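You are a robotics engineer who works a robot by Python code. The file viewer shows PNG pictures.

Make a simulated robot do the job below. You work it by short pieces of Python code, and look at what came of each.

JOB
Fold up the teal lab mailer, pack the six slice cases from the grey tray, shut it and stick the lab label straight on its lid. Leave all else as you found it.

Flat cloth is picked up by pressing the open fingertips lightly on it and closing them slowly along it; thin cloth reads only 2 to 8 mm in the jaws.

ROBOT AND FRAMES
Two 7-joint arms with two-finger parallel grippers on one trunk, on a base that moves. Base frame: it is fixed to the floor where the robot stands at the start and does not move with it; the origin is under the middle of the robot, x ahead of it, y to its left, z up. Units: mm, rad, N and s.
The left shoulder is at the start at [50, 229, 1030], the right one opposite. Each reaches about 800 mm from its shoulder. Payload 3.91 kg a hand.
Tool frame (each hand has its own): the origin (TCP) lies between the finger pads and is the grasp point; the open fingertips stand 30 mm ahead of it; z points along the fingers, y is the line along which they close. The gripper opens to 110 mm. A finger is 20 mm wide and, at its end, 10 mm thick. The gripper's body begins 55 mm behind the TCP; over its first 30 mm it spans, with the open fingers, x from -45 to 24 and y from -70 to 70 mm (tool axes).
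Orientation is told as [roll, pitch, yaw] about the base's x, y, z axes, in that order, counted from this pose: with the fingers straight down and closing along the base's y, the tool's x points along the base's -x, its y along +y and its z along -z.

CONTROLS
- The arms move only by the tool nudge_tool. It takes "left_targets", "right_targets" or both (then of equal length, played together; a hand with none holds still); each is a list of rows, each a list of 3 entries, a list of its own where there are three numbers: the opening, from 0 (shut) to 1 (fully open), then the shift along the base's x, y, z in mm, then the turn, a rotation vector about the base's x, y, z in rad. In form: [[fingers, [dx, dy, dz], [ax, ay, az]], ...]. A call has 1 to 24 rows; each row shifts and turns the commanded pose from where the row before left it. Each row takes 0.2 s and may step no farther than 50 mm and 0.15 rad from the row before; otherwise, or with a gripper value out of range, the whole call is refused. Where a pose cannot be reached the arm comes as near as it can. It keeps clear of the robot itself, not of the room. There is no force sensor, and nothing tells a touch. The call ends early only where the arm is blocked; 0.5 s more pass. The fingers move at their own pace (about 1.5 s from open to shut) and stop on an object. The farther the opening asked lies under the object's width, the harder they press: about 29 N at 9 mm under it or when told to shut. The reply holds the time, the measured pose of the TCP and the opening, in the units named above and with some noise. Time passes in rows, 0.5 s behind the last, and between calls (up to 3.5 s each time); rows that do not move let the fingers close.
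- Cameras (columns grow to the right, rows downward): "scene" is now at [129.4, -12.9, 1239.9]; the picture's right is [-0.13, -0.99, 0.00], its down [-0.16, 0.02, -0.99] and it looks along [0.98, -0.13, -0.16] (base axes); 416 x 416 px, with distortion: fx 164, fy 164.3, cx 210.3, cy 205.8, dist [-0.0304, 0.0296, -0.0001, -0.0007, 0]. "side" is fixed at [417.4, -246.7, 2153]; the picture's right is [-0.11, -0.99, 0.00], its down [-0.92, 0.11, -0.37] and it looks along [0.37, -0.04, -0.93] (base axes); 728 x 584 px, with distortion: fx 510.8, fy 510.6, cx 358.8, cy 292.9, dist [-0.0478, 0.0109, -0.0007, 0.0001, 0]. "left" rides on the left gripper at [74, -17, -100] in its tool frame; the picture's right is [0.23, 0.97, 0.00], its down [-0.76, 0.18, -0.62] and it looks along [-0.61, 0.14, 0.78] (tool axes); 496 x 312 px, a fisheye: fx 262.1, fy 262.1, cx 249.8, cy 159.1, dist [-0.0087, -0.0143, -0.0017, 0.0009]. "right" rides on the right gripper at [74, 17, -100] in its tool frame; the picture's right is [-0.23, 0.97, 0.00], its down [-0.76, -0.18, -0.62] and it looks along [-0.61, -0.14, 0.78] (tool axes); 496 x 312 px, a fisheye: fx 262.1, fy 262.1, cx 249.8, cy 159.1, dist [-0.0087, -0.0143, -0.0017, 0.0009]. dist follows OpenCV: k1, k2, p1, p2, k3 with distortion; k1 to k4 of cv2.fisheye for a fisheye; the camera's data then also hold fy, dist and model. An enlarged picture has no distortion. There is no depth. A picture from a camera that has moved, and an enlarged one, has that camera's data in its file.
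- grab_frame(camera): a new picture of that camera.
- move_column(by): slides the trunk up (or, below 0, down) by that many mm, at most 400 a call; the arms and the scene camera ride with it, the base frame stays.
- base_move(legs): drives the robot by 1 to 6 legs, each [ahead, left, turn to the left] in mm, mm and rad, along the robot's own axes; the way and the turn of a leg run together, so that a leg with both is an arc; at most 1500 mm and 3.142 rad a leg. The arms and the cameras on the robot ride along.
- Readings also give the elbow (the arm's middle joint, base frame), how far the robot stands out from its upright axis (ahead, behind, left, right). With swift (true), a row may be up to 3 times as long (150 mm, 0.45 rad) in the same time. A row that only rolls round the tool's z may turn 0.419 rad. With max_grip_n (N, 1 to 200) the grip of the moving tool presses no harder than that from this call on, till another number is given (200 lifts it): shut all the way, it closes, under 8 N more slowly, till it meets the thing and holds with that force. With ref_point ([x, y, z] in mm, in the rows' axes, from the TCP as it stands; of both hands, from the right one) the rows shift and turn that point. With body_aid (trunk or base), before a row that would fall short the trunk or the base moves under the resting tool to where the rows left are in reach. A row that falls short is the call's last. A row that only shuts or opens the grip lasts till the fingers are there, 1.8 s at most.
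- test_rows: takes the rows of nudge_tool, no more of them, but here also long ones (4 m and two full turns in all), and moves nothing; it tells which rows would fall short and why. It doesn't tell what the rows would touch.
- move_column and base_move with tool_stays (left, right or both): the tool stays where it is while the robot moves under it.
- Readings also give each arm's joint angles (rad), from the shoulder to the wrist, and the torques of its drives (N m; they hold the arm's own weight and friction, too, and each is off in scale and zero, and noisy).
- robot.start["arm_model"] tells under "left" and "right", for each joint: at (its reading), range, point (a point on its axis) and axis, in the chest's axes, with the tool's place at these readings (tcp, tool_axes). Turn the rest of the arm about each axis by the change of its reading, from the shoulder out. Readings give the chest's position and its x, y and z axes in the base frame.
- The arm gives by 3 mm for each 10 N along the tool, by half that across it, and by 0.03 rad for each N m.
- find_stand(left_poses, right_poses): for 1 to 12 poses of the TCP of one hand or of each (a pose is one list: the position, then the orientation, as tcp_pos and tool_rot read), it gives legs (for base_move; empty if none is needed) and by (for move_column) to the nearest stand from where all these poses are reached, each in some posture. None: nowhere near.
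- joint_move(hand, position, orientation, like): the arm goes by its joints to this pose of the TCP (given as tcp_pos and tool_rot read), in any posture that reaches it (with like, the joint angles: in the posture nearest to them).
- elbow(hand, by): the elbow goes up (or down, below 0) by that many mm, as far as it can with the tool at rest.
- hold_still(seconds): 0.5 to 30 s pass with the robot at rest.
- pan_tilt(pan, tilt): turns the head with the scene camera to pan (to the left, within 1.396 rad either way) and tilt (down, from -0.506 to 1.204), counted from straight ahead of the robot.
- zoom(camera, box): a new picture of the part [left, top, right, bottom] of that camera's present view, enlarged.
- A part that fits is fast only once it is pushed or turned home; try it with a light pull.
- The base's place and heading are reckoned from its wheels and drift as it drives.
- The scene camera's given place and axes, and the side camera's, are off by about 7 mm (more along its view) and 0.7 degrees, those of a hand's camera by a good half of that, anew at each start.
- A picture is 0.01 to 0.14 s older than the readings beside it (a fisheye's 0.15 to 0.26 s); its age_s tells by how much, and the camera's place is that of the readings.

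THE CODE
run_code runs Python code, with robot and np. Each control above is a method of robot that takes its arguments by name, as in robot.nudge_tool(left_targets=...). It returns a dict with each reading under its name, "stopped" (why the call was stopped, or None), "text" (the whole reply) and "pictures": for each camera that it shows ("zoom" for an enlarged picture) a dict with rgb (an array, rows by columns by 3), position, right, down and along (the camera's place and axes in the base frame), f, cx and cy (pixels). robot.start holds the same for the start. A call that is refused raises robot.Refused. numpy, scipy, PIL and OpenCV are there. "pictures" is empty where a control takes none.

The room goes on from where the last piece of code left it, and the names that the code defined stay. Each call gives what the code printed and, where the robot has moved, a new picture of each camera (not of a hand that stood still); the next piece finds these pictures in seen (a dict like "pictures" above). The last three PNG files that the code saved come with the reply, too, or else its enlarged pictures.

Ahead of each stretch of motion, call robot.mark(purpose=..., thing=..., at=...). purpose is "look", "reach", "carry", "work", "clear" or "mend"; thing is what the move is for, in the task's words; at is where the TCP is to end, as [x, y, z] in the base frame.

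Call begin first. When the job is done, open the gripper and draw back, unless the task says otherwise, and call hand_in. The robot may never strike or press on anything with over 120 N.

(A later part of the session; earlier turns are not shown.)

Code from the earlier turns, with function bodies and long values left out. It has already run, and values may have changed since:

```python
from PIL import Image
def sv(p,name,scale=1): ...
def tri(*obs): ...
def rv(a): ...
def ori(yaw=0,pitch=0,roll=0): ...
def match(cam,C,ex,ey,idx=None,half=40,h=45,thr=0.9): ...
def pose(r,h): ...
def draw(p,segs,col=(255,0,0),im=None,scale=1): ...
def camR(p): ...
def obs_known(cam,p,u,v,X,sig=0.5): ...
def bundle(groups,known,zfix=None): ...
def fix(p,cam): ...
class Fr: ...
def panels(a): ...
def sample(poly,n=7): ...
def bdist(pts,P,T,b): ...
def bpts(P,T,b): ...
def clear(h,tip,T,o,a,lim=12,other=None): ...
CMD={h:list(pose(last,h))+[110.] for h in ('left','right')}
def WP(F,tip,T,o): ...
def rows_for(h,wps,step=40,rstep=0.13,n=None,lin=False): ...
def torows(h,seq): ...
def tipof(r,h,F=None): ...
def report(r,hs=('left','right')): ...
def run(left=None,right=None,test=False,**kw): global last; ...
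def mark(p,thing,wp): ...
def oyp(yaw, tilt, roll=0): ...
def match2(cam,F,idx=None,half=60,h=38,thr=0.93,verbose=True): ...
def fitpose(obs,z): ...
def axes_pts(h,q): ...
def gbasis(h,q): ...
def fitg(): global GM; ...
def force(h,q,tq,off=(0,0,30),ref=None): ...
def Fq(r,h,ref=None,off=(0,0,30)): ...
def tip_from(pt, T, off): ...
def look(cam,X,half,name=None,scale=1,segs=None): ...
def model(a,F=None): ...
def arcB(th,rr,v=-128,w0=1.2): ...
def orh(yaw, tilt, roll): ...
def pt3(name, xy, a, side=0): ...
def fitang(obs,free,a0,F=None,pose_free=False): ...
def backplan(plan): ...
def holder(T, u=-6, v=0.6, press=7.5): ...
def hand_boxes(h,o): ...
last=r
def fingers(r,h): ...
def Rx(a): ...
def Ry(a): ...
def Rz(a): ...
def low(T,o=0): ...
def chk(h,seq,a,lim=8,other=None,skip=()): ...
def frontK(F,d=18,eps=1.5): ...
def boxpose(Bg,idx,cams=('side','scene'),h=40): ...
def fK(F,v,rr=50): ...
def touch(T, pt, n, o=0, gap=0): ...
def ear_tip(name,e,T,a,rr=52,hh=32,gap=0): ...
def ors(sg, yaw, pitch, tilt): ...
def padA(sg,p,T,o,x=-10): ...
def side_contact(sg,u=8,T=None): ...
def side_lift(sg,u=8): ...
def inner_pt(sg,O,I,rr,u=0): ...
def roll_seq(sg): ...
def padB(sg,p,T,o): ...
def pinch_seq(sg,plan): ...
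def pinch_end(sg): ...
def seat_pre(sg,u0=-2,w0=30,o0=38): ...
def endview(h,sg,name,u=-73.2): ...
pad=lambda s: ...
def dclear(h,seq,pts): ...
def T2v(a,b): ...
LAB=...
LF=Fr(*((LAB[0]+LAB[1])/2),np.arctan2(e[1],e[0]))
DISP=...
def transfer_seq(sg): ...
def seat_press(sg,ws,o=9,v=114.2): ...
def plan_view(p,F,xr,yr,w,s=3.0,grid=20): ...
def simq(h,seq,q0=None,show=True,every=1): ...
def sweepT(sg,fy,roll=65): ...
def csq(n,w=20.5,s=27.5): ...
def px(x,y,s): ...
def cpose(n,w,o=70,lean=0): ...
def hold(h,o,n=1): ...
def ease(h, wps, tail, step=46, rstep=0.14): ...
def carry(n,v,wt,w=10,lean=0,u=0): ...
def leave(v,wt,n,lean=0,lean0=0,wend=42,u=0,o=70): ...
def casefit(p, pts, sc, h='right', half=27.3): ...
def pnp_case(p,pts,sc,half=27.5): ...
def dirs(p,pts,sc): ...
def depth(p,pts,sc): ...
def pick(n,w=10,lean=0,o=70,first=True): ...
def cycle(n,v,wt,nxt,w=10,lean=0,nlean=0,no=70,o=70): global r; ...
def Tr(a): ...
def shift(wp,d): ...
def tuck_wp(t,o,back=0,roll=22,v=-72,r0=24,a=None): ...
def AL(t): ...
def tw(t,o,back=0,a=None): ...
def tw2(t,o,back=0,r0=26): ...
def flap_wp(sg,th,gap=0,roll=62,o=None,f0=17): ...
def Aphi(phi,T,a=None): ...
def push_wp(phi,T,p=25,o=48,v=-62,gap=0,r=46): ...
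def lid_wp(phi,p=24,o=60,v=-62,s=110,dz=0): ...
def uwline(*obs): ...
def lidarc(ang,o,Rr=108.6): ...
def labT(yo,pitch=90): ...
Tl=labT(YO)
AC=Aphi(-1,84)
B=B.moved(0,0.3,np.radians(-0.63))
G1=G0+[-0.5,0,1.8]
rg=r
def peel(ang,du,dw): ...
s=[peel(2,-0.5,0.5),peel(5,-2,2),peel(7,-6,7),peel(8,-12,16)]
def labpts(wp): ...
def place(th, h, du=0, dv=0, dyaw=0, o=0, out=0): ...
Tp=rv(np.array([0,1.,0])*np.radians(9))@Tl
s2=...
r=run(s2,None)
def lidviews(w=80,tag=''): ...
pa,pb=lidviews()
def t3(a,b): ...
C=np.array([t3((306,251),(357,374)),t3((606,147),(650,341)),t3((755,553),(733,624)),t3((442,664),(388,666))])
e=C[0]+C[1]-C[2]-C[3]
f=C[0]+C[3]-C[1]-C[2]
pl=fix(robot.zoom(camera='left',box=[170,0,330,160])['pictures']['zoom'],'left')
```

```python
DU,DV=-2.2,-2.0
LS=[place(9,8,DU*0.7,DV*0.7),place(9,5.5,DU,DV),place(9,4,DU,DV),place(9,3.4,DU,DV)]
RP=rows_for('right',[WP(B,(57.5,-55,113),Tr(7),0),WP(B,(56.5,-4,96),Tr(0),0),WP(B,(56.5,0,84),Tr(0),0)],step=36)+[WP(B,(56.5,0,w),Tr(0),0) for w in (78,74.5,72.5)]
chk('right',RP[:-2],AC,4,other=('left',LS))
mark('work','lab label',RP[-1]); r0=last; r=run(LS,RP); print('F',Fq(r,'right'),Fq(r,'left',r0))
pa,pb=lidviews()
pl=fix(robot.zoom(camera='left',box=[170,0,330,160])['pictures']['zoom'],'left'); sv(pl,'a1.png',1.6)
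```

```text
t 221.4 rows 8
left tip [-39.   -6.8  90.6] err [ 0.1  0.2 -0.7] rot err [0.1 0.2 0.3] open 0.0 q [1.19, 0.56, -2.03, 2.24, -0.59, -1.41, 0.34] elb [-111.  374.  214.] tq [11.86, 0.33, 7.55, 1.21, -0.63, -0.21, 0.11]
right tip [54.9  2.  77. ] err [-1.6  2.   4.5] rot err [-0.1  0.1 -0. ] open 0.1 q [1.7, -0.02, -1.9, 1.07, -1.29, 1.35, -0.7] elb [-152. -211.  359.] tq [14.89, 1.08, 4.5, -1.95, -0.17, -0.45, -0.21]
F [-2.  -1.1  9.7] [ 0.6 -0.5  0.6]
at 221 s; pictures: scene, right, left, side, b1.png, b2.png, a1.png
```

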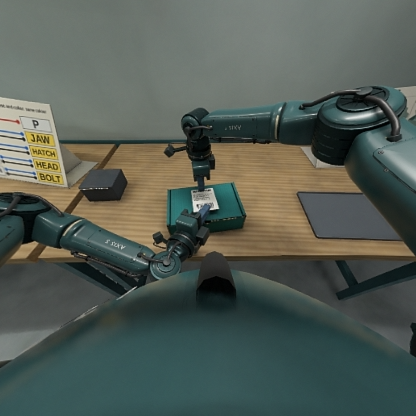

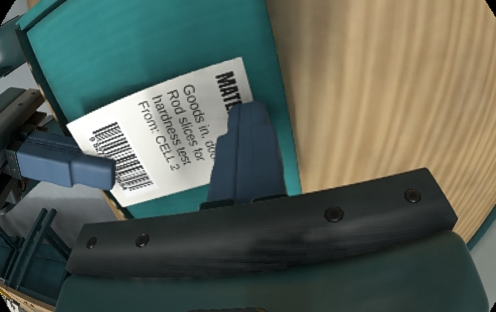

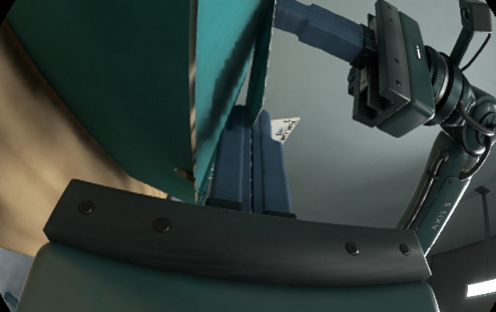

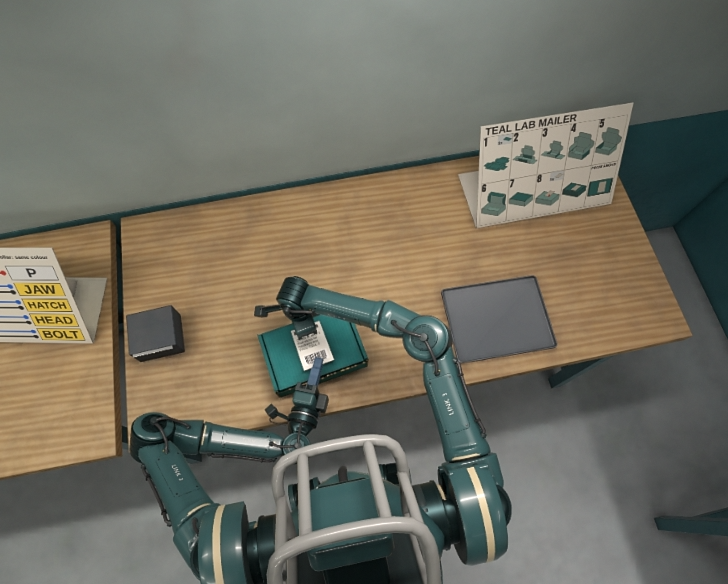

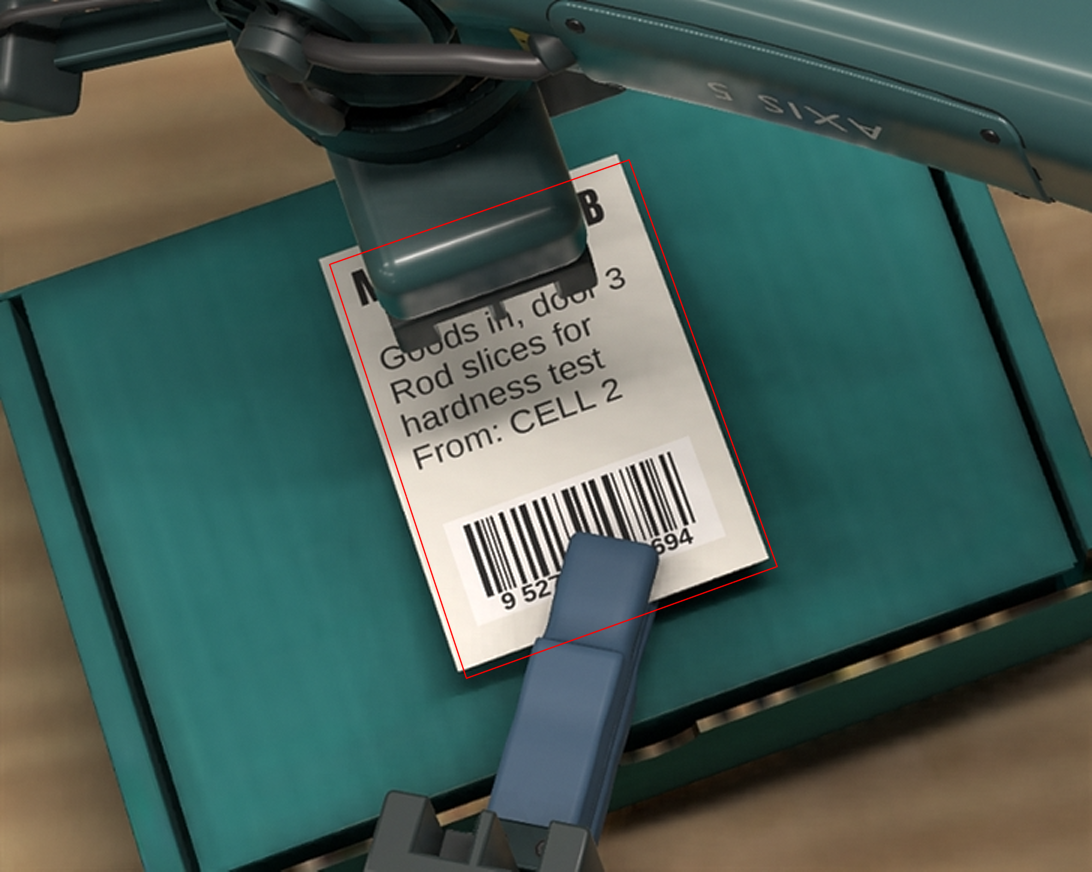

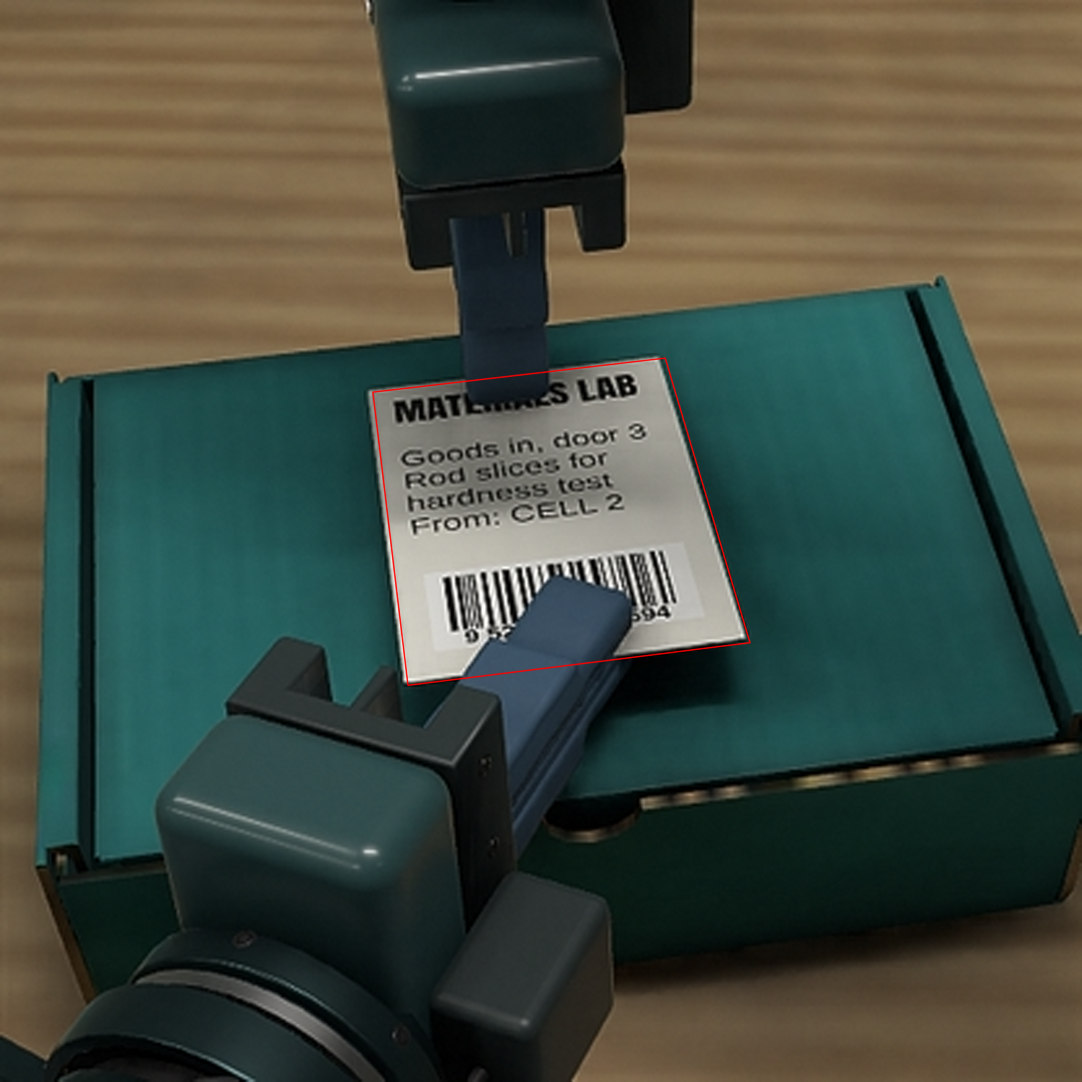

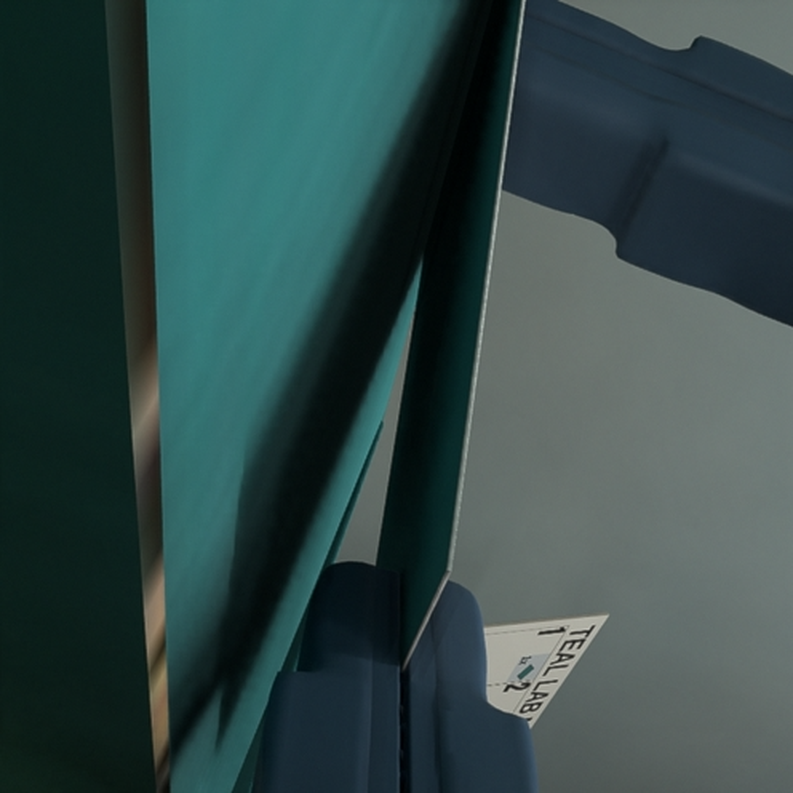

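```python
LS=[place(9,4,DU,DV,o=5),place(9,4.2,DU,DV,o=5)]+[place(9,4.2,DU,DV,o=5,out=d) for d in (5,11,17,23,30,42)]
RS=[WP(B,(56.5,0,w),Tr(0),0) for w in (72.3,72,72,71.5,71,70.5,70,70)]
chk('left',LS,AC,3)
mark('clear','lab label',LS[-1]); r=run(LS,RS); print('F',Fq(r,'right'))
pa=look('side',B.w([0,0,75]),52); Image.fromarray(plan_view(pa,B,(-95,95),(-135,135),71.5,4.0,10)).save('b1.png')
pb=look('scene',B.w([0,0,75]),40,'b2.png',2.4)
pl=fix(robot.zoom(camera='left',box=[130,0,330,200])['pictures']['zoom'],'left'); sv(pl,'a1.png',1.6)
```

```text
t 223.8 rows 8
left tip [-79.1  -7.6  98.8] err [ 1.4 -0.6  0.2] rot err [0.  0.1 0.3] open 4.1 q [1.13, 0.51, -2.05, 2.32, -0.63, -1.55, 0.28] elb [-116.  362.  197.] tq [11.82, -0.26, 7.49, 1.42, -0.78, -0.16, 0.09]
right tip [55.   2.7 75.9] err [-1.5  2.7  5.9] rot err [ 0.1 -0.  -0.3] open 0.1 q [1.7, -0.01, -1.9, 1.07, -1.29, 1.34, -0.7] elb [-152. -208.  355.] tq [13.55, 1.47, 3.01, -1.24, -0.24, -0.1, -0.13]
F [-1.3  0.4 12.9]
at 224 s; pictures: scene, left, side, b1.png, b2.png, a1.png
```

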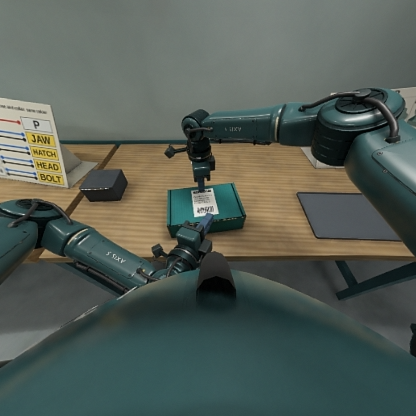

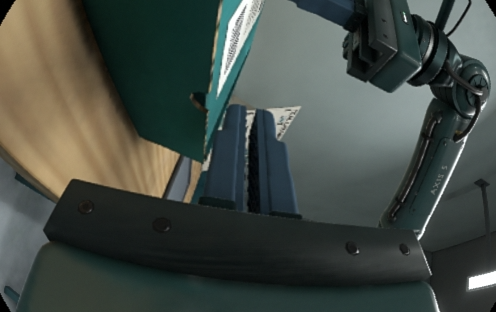

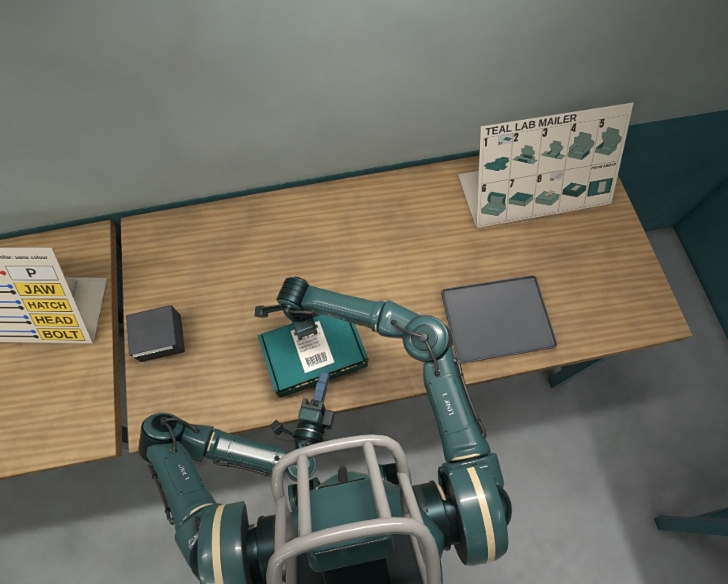

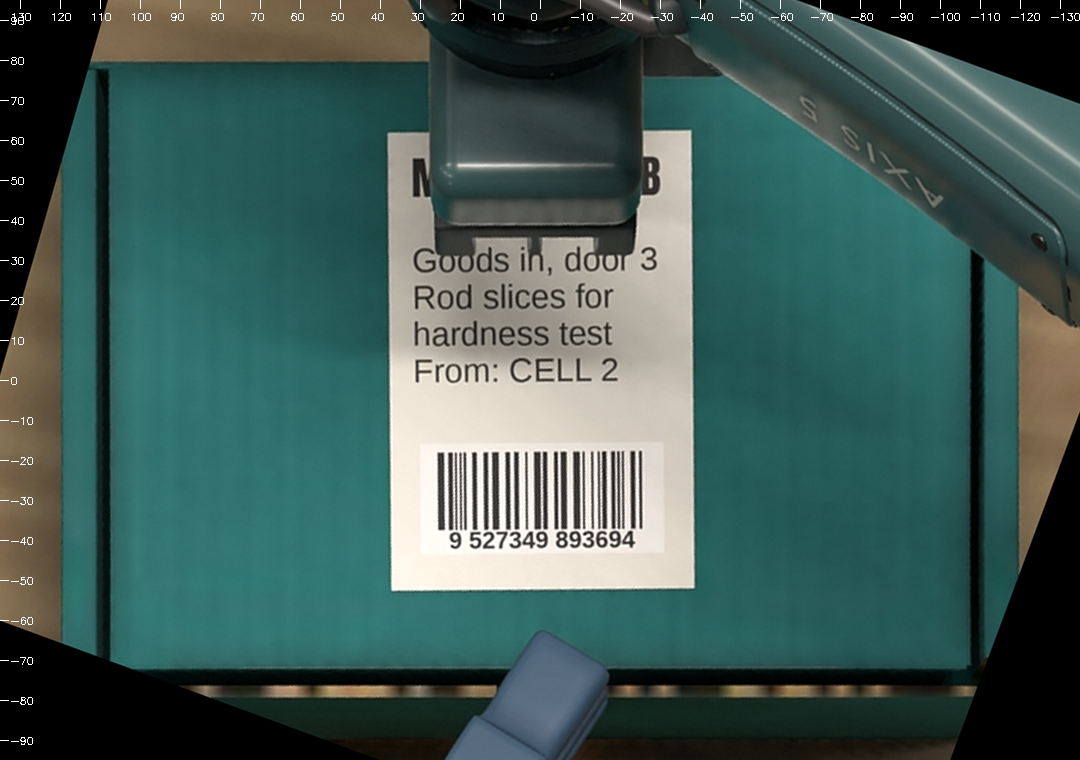

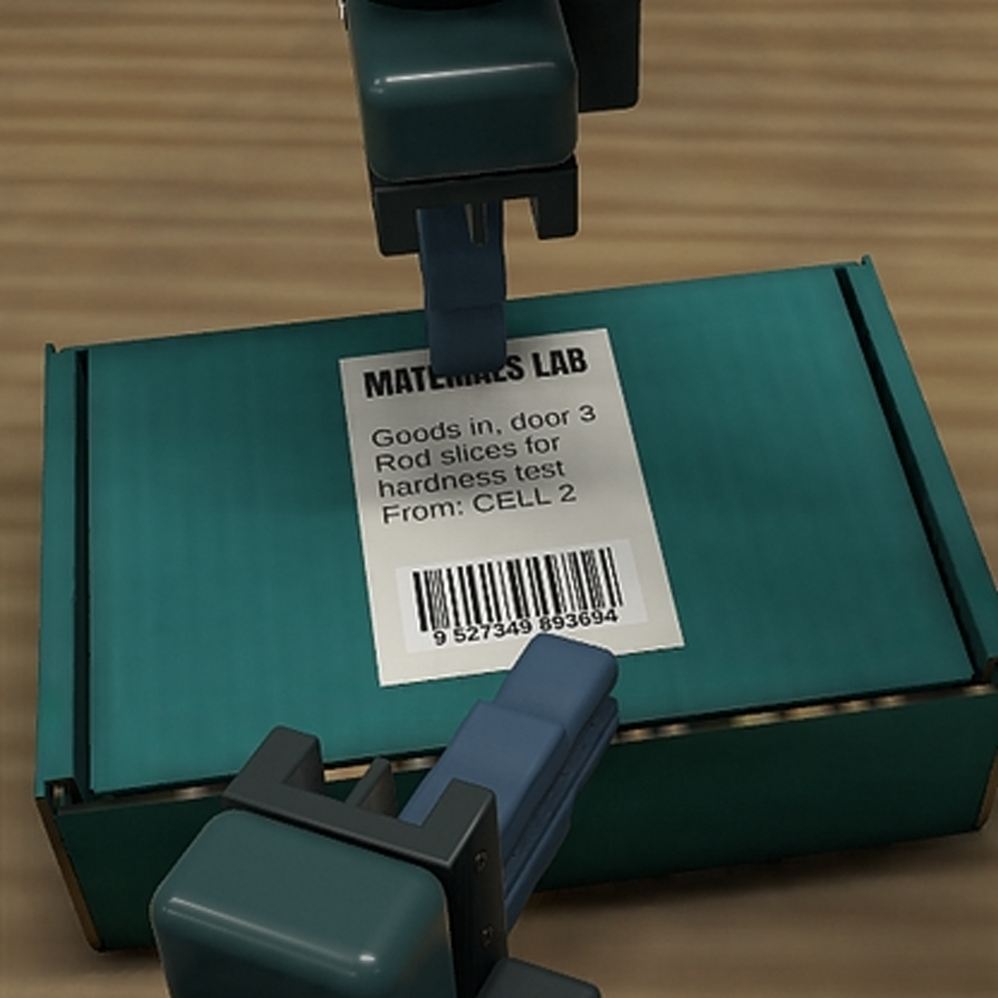

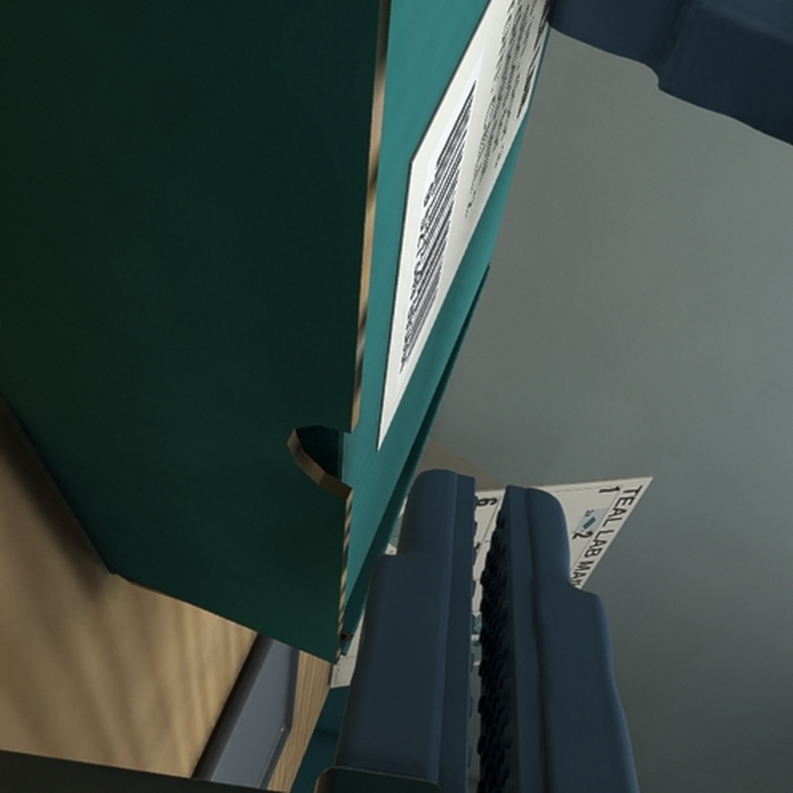

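```python
Tq=rv(np.array([0,1.,0])*np.radians(15))@Tl
LS=[WP(B,(-90,0,90),rv(np.array([0,1.,0])*np.radians(11))@Tl,4),WP(B,(-93,9,70),Tq,4),WP(B,(-90,12,59),Tq,4),WP(B,(-87.5,12,58),Tq,4)]
chk('left',LS,AC,4); simq('left',LS,every=3)
RS=[WP(B,(56.5,0,w),Tr(0),0) for w in (70,70,71,72)]+[WP(B,(u,0,72.2-0.03*(56.5-u)),Tr(0),0) for u in (52,47,42)]
mark('work','lab label',RS[-1]); r=run(LS,RS); print('F',Fq(r,'right'),Fq(r,'left'))
pa=look('side',B.w([0,0,75]),52); Image.fromarray(plan_view(pa,B,(-95,95),(-135,135),71.5,4.0,10)).save('b1.png')
pb=look('scene',B.w([0,0,75]),40,'b2.png',2.4)
```

```text
left 2 [-90.  12.  59.] ['fA-F 3']
left 3 [-87.  12.  58.] ['fA-F 0', 'fB-F 3']
0 [-90.   0.  90.] [1.12, 0.53, -2.07, 2.36, -0.64, -1.56, 0.28] e 0.0 0.000 wr 270 elb [ 581.  151. 1050.]
3 [-87.  12.  58.] [1.09, 0.58, -2.1, 2.32, -0.65, -1.49, 0.36] e 0.0 0.000 wr 281 elb [ 570.  164. 1047.]
t 225.6 rows 7
left tip [-88.   11.5  60.1] err [-0.5 -0.5  2.1] rot err [-0.1 -0.3 -0. ] open 4.3 q [1.09, 0.57, -2.11, 2.31, -0.66, -1.48, 0.37] elb [-127.  384.  192.] tq [11.1, 1.14, 6.64, 0.72, -0.2, -0.37, 0.11]
right tip [42.9 -0.5 75.8] err [ 0.9 -0.5  4. ] rot err [-0.1 -0.6 -0.3] open 0.1 q [1.71, 0.02, -1.91, 1.16, -1.31, 1.32, -0.65] elb [-153. -220.  362.] tq [12.9, 0.32, 3.44, 0.56, 0.88, 0.69, -0.08]
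F [ 4.9  1.2 10.8] [-13.9   4.8   6.5]
at 226 s; pictures: scene, right, left, side, b1.png, b2.png
```

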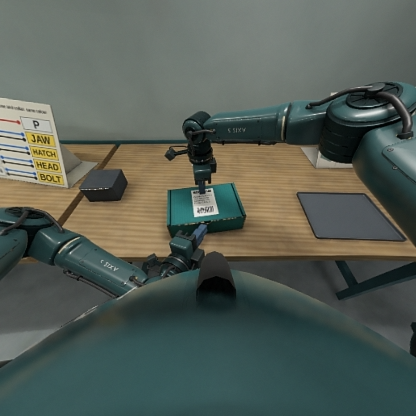

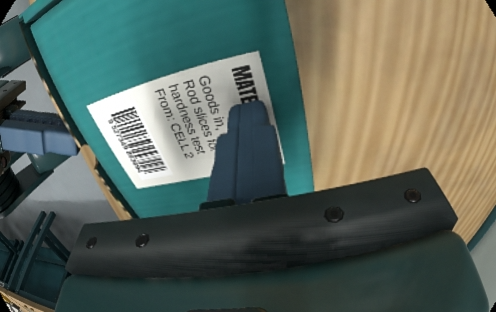

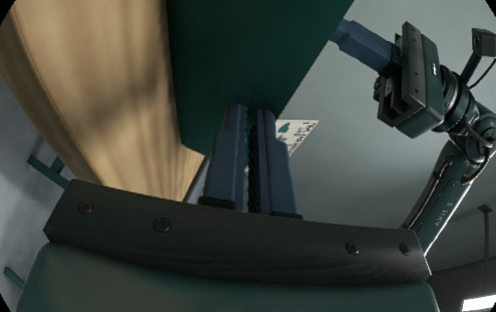

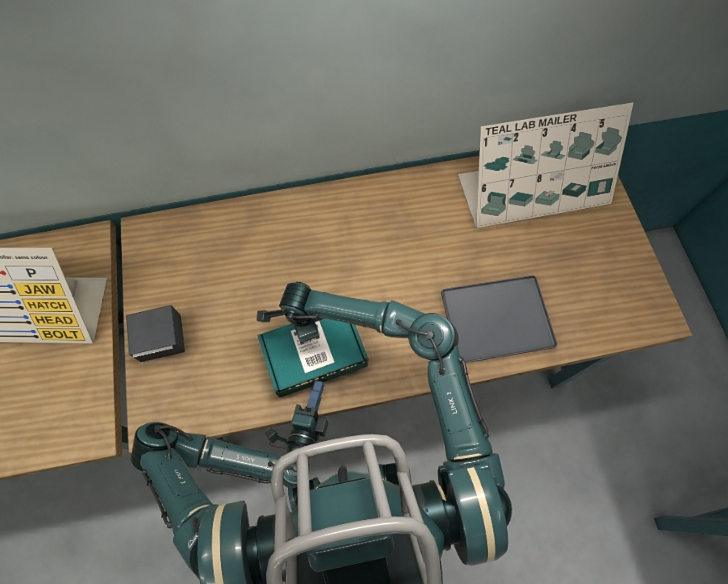

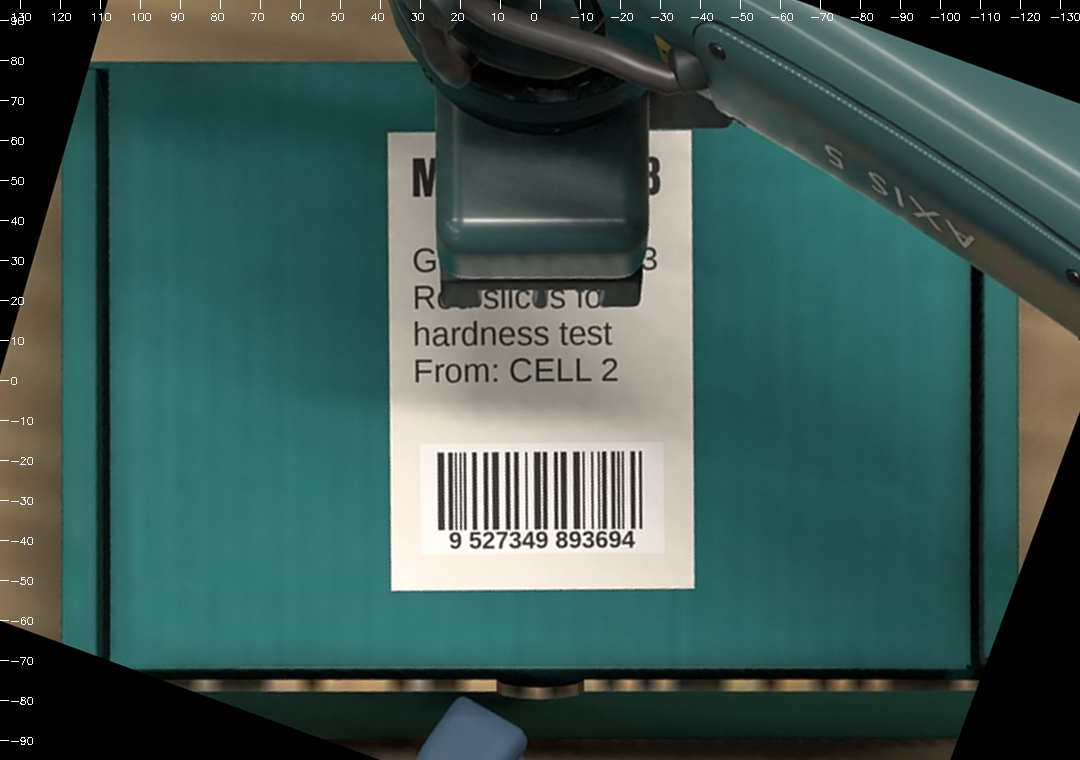

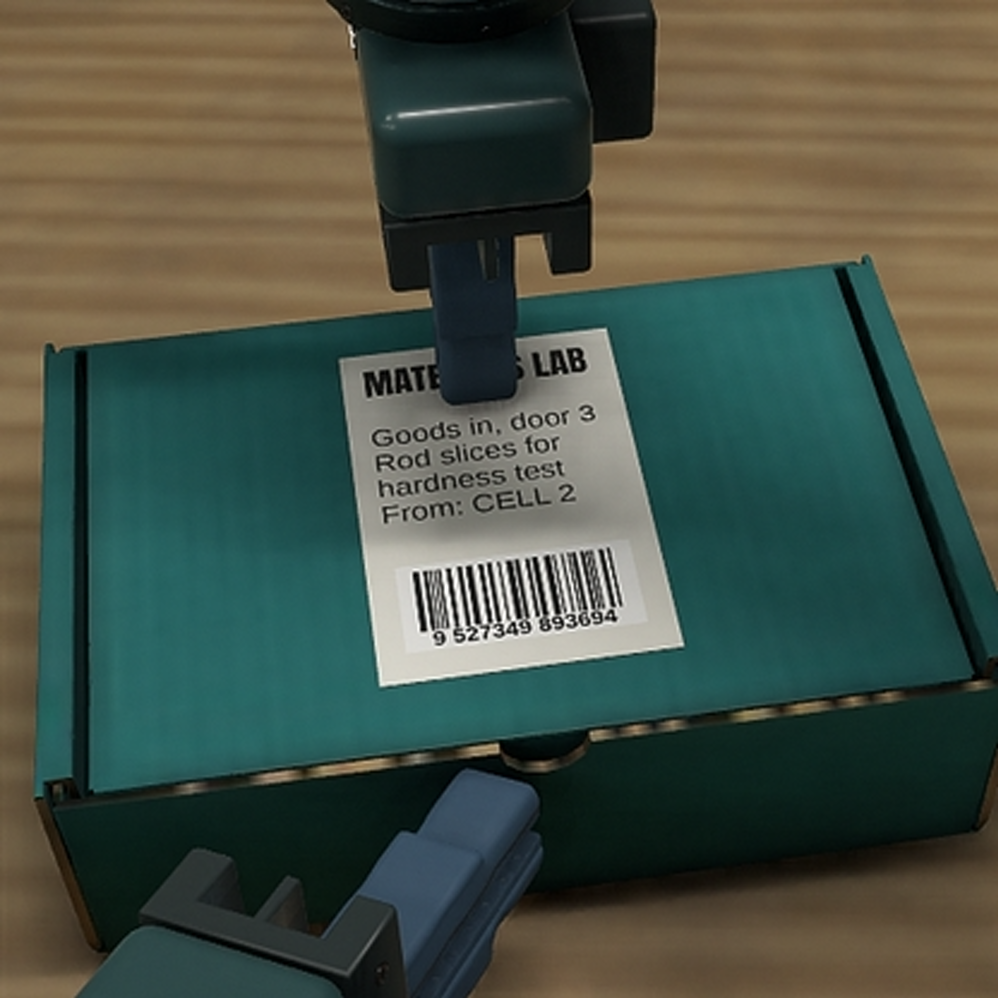

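```python
RS=[WP(B,(u,0,72.0-0.03*(56.5-u)),Tr(0),0) for u in (28,10,-8,-26,-40)]
mark('work','lab label',RS[-1]); r=run(None,RS); print('F',Fq(r,'right'),Fq(r,'left'))
Tc=ori(-90,1.6,0)
RC=[WP(B,(-40,0,77),Tr(0),0),WP(B,(-34,4,86),Tr(0),22),WP(B,(-20,12,88),Tc,44),WP(B,(-6,20,87),Tc,64),WP(B,(2,25,84),Tc,84),WP(B,(3.5,26,79),Tc,84),WP(B,(3.5,26,73),Tc,84),WP(B,(3.5,26,69.5),Tc,84),WP(B,(3.5,26,69.5),Tc,84),
    WP(B,(3.5,26,78),Tc,84),WP(B,(3.5,14,85),Tc,84),WP(B,(3.5,-16,85),Tc,84),WP(B,(3.5,-26,79),Tc,84),WP(B,(3.5,-26,73),Tc,84),WP(B,(3.5,-26,69.5),Tc,84),WP(B,(3.5,-26,69.5),Tc,84)]
LO=rows_for('left',[WP(B,(-98,20,64),Tq,8),WP(B,(-100,62,84),rv(np.array([0,1.,0])*np.radians(9))@Tl,20),WP(B,(-78,140,108),rv(np.array([0,1.,0])*np.radians(6))@Tl,45),WP(B,(-15,215,130),rv(np.array([0,1.,0])*np.radians(12))@Tl,70)],step=30)
chk('left',LO,AC,10,other=('right',RC)); simq('left',LO,every=2); print(dclear('left',LO,DISP))
_=run(LO,None,test=True)
```

```text
t 227.1 rows 5
left tip [-87.5  11.8  59.5] err [-0.  -0.2  1.5] rot err [ 0.1 -0.2  0.1] open 4.2 q [1.09, 0.57, -2.11, 2.3, -0.66, -1.48, 0.37] elb [-126.  382.  191.] tq [11.91, 0.94, 6.76, 1.08, -0.38, -0.49, 0.08]
right tip [-40.3   1.8  72.5] err [-0.3  1.8  3.4] rot err [-0.  -0.3 -0.3] open 0.1 q [1.79, 0.14, -1.94, 1.59, -1.35, 1.24, -0.36] elb [-161. -255.  384.] tq [13.04, 0.08, 5.2, -0.42, 0.55, 0.12, -0.09]
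F [2.4 0.1 8.1] [-13.6   4.4   5.3]
left 3 [-88. 108.  99.] ['fB-F 6', 'fB-eFl 6', 'fB-Ol 7']
0 [-101.   30.   70.] [1.09, 0.62, -2.15, 2.39, -0.72, -1.53, 0.34] e 0.0 0.000 wr 261 elb [ 562.  175. 1049.]
2 [-95.  82.  91.] [1.16, 0.83, -2.26, 2.47, -0.9, -1.46, 0.37] e 0.0 0.000 wr 239 elb [ 528.  225. 1080.]
3 [-88. 108.  99.] [1.05, 1.03, -2.13, 2.48, -1.0, -1.28, 0.36] e 2.3 0.009 wr 235 elb [ 475.  259. 1083.]
4 [-80. 133. 106.] [0.9, 1.19, -1.95, 2.48, -1.08, -1.11, 0.39] e 4.2 0.017 wr 235 elb [ 426.  280. 1091.]
5 [-71. 156. 112.] [0.85, 1.32, -1.86, 2.48, -1.11, -0.98, 0.48] e 6.1 0.025 wr 235 elb [ 395.  292. 1112.]
6 [-56. 178. 118.] [0.9, 1.43, -1.82, 2.48, -1.08, -0.86, 0.56] e 4.9 0.020 wr 235 elb [ 372.  299. 1136.]
8 [-15. 215. 130.] [1.0, 1.57, -1.73, 2.43, -0.94, -0.61, 0.65] e 0.0 0.000 wr 249 elb [ 341.  303. 1166.]
164.602467249704
every row is in reach
at 227 s; pictures: scene, right, side
```

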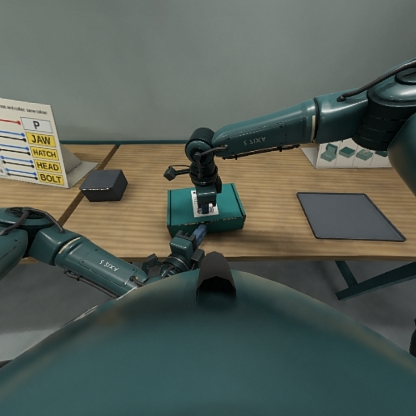

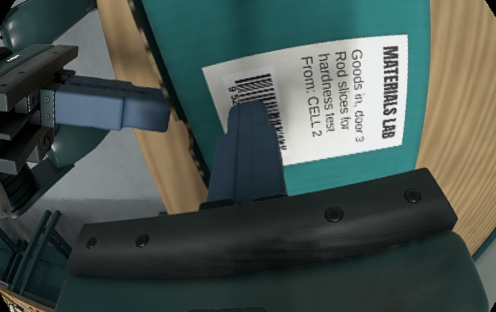

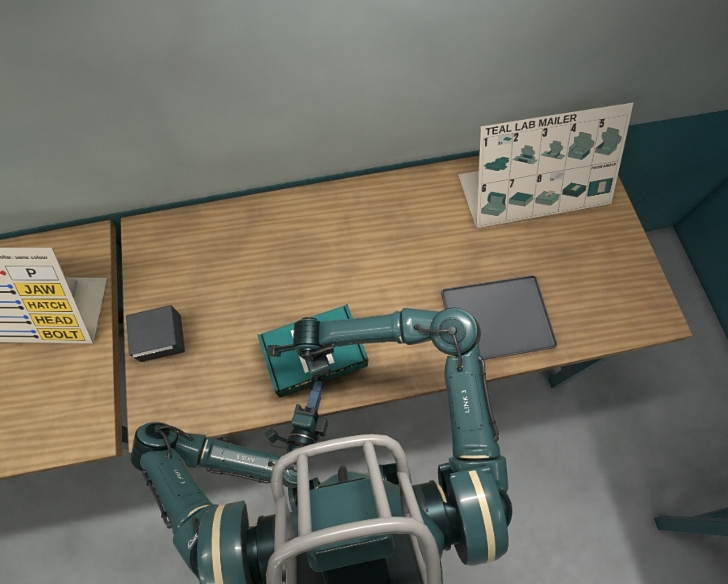

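```python
def Tpit(a,yo=0): return Rz(yo)@rv(np.array([0,1.,0])*np.radians(a))@Tl
LO=[WP(B,(-97,16,60),Tq,4)]
keep=list(CMD['left']); CMD['left']=list(LO[0])
LO+=rows_for('left',[WP(B,(-101,55,72),Tpit(5,-3),10),WP(B,(-98,140,80),Tpit(0,-12),30),WP(B,(-62,215,90),Tpit(0,-18),56),WP(B,(-25,245,105),Tpit(3,-18),70)],step=26)
CMD['left']=keep
chk('left',LO,AC,11,other=('right',RC)); simq('left',LO,every=2); print(len(LO),dclear('left',LO,DISP))
t=run(LO,None,test=True)
if t['text'].startswith('every'):
    mark('work','lab label',RC[-1]); r=run(LO,RC); print('F',Fq(r,'right'))
```

```text
left 0 [-97.  16.  60.] ['fA-F 9']
0 [-97.  16.  60.] [1.08, 0.58, -2.12, 2.35, -0.67, -1.51, 0.35] e 0.0 0.000 wr 273 elb [ 568.  164. 1044.]
2 [-101.   62.   73.] [1.13, 0.76, -2.29, 2.37, -1.0, -1.45, 0.39] e 0.0 0.000 wr 267 elb [ 540.  208. 1066.]
4 [-102.  109.   77.] [1.24, 0.98, -2.46, 2.38, -1.25, -1.28, 0.55] e 0.0 0.000 wr 265 elb [ 496.  255. 1106.]
6 [-94. 154.  81.] [1.35, 1.24, -2.54, 2.33, -1.52, -1.05, 0.79] e 0.0 0.000 wr 278 elb [ 433.  288. 1139.]
8 [-73. 198.  86.] [1.48, 1.45, -2.54, 2.24, -1.8, -0.84, 1.14] e 0.0 0.000 wr 302 elb [ 372.  302. 1158.]
10 [-45. 232.  96.] [1.57, 1.59, -2.46, 2.15, -2.06, -0.69, 1.5] e 0.0 0.000 wr 324 elb [ 333.  303. 1164.]
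11 [-25. 245. 105.] [1.6, 1.62, -2.4, 2.12, -2.16, -0.62, 1.67] e 0.0 0.000 wr 334 elb [ 325.  302. 1164.]
12 126.17258229072641
every row is in reach
t 230.5 rows 16
left tip [-23.9 244.5 102.2] err [ 1.1 -0.5 -2.8] rot err [ 0.3 -0.1  0.1] open 69.9 q [1.2, 1.58, -2.03, 2.1, -2.11, -0.64, 1.62] elb [-323.  574.  314.] tq [5.68, 3.24, 7.94, 0.77, 0.05, -0.85, 0.08]
right tip [  2.6 -26.2  74.3] err [-0.9 -0.2  4.8] rot err [ 0.1 -0.2 -0.1] open 83.9 q [1.76, 0.18, -1.94, 1.46, -1.36, 1.25, -0.51] elb [-165. -265.  379.] tq [14.53, 1.06, 4.09, -1.34, -0.18, 0.15, -0.06]
F [-0.8  1.1  9. ]
at 231 s; pictures: scene, right, left, side
```

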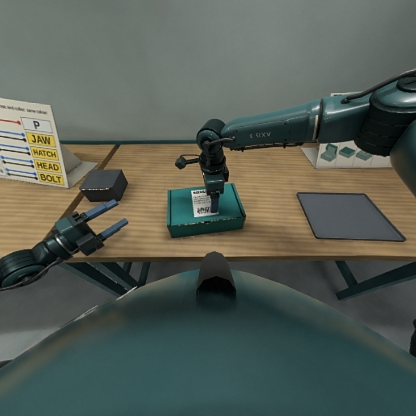

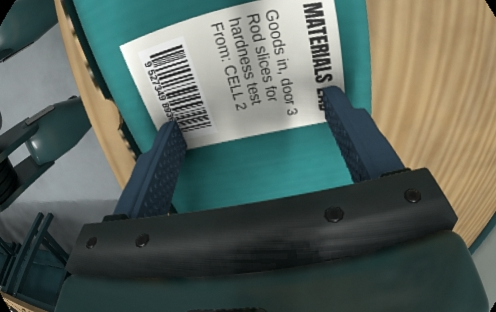

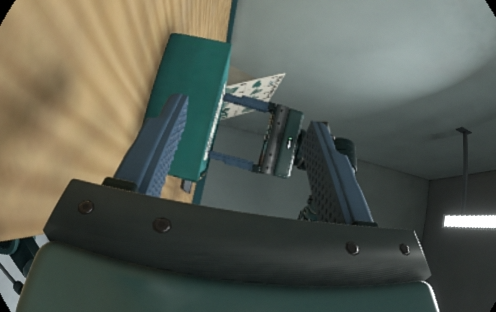

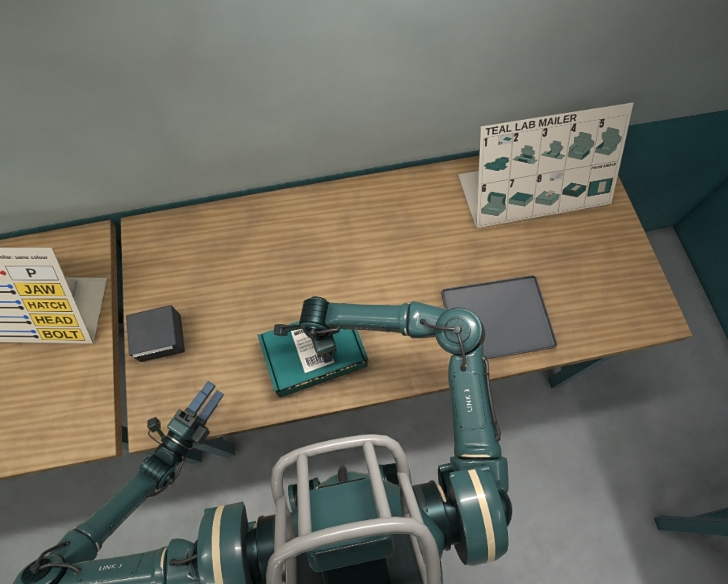

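```python
s=[WP(B,(3.5,-26,84),Tc,84)]
keep=list(CMD['right']); CMD['right']=list(s[0])
s+=rows_for('right',[WP(B,(-2,-50,125),Tc,84),WP(B,(-25,-150,165),ori(-90,5,0),84),WP(B,(-50,-235,175),ori(-90,8,0),84)],step=42); CMD['right']=keep
mark('clear','teal lab mailer',s[-1]); r=run(None,s)
r=robot.hold_still(seconds=2)
pa=look('side',B.w([0,0,70]),62); Image.fromarray(plan_view(pa,B,(-95,95),(-135,135),71.5,4.0,10)).save('b1.png')
pb=look('scene',B.w([0,0,55]),48,'b2.png',2.4)
pl=fix(robot.zoom(camera='left',box=[120,10,300,200])['pictures']['zoom'],'left'); sv(pl,'a1.png',1.8)
```

```text
t 232.4 rows 7
left tip [-23.4 244.6 102.3] err [ 1.6 -0.4 -2.7] rot err [ 0.4 -0.1  0.2] open 69.9 q [1.2, 1.59, -2.02, 2.11, -2.11, -0.63, 1.63] elb [-324.  574.  310.] tq [5.97, 3.27, 7.47, 0.91, 0.18, -0.82, 0.02]
right tip [ -50.2 -232.8  177.5] err [-0.2  2.2  2.5] rot err [0.2 0.4 0. ] open 84.2 q [2.07, 0.86, -1.96, 1.9, -1.36, 1.38, -0.77] elb [-304. -433.  419.] tq [13.2, -2.16, 6.16, -2.31, -0.26, -0.12, -0.08]
at 234 s; pictures: scene, right, side, b1.png, b2.png, a1.png
```

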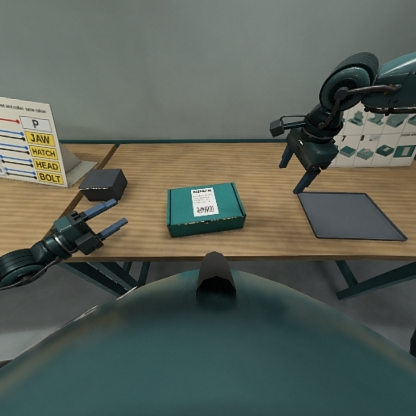

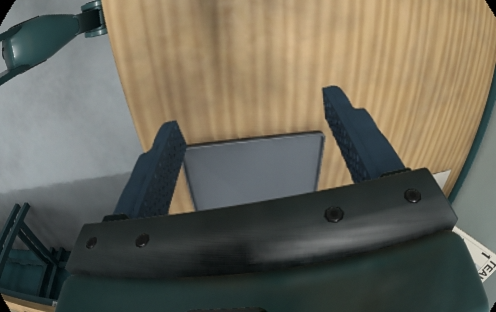

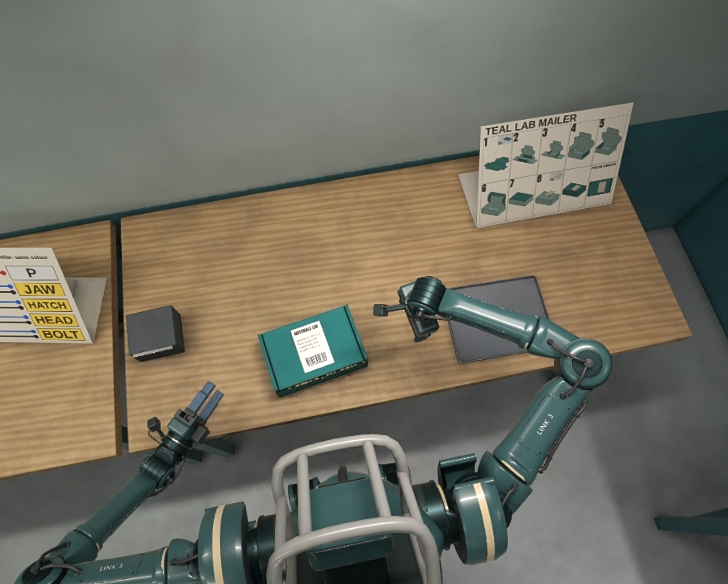

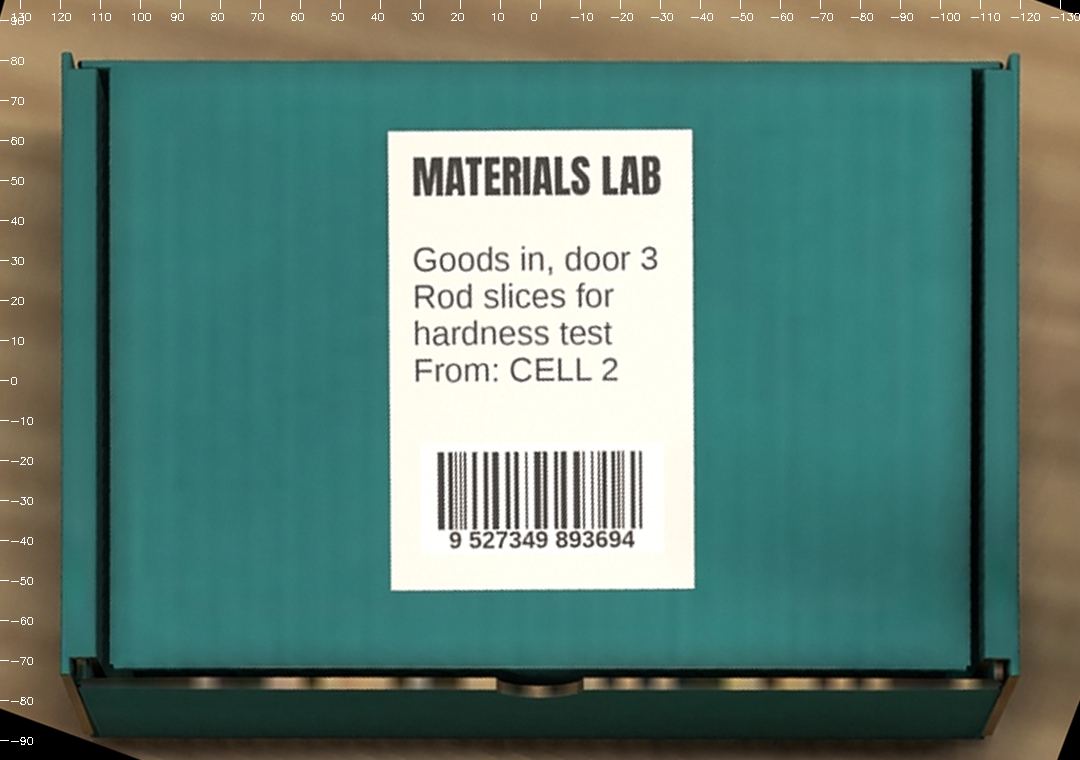

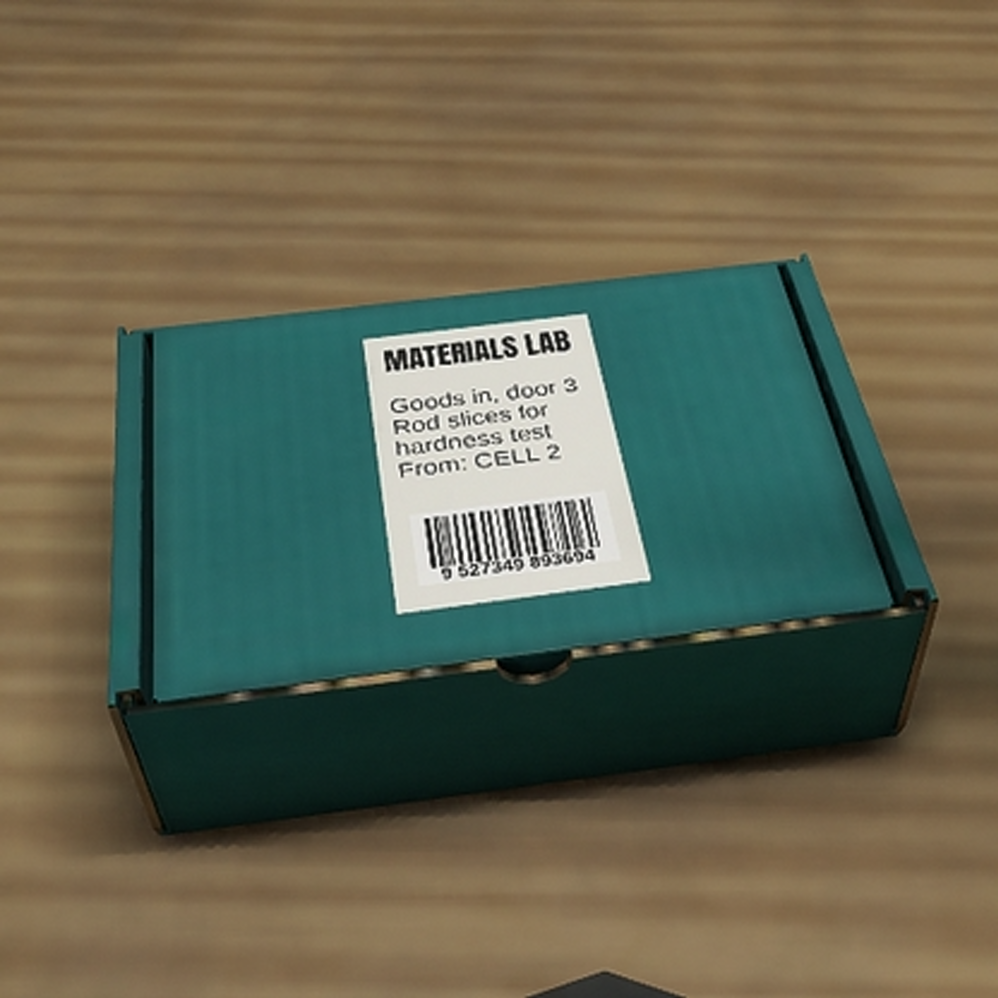

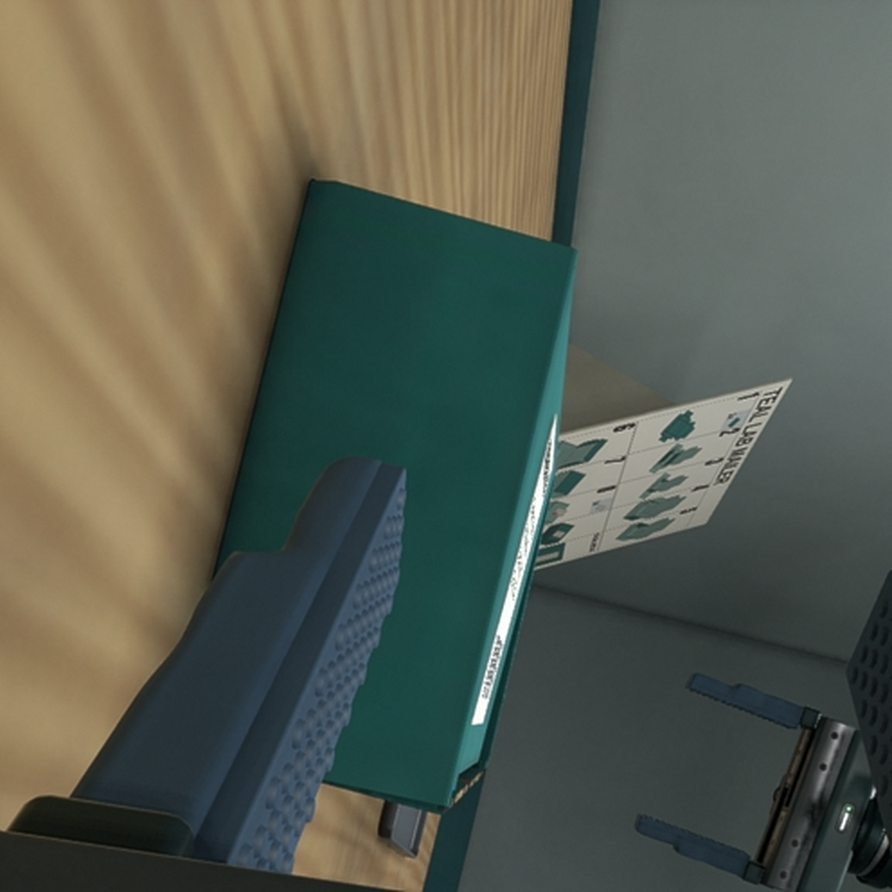

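Request:
hand_in()

```text
Handed in.
```

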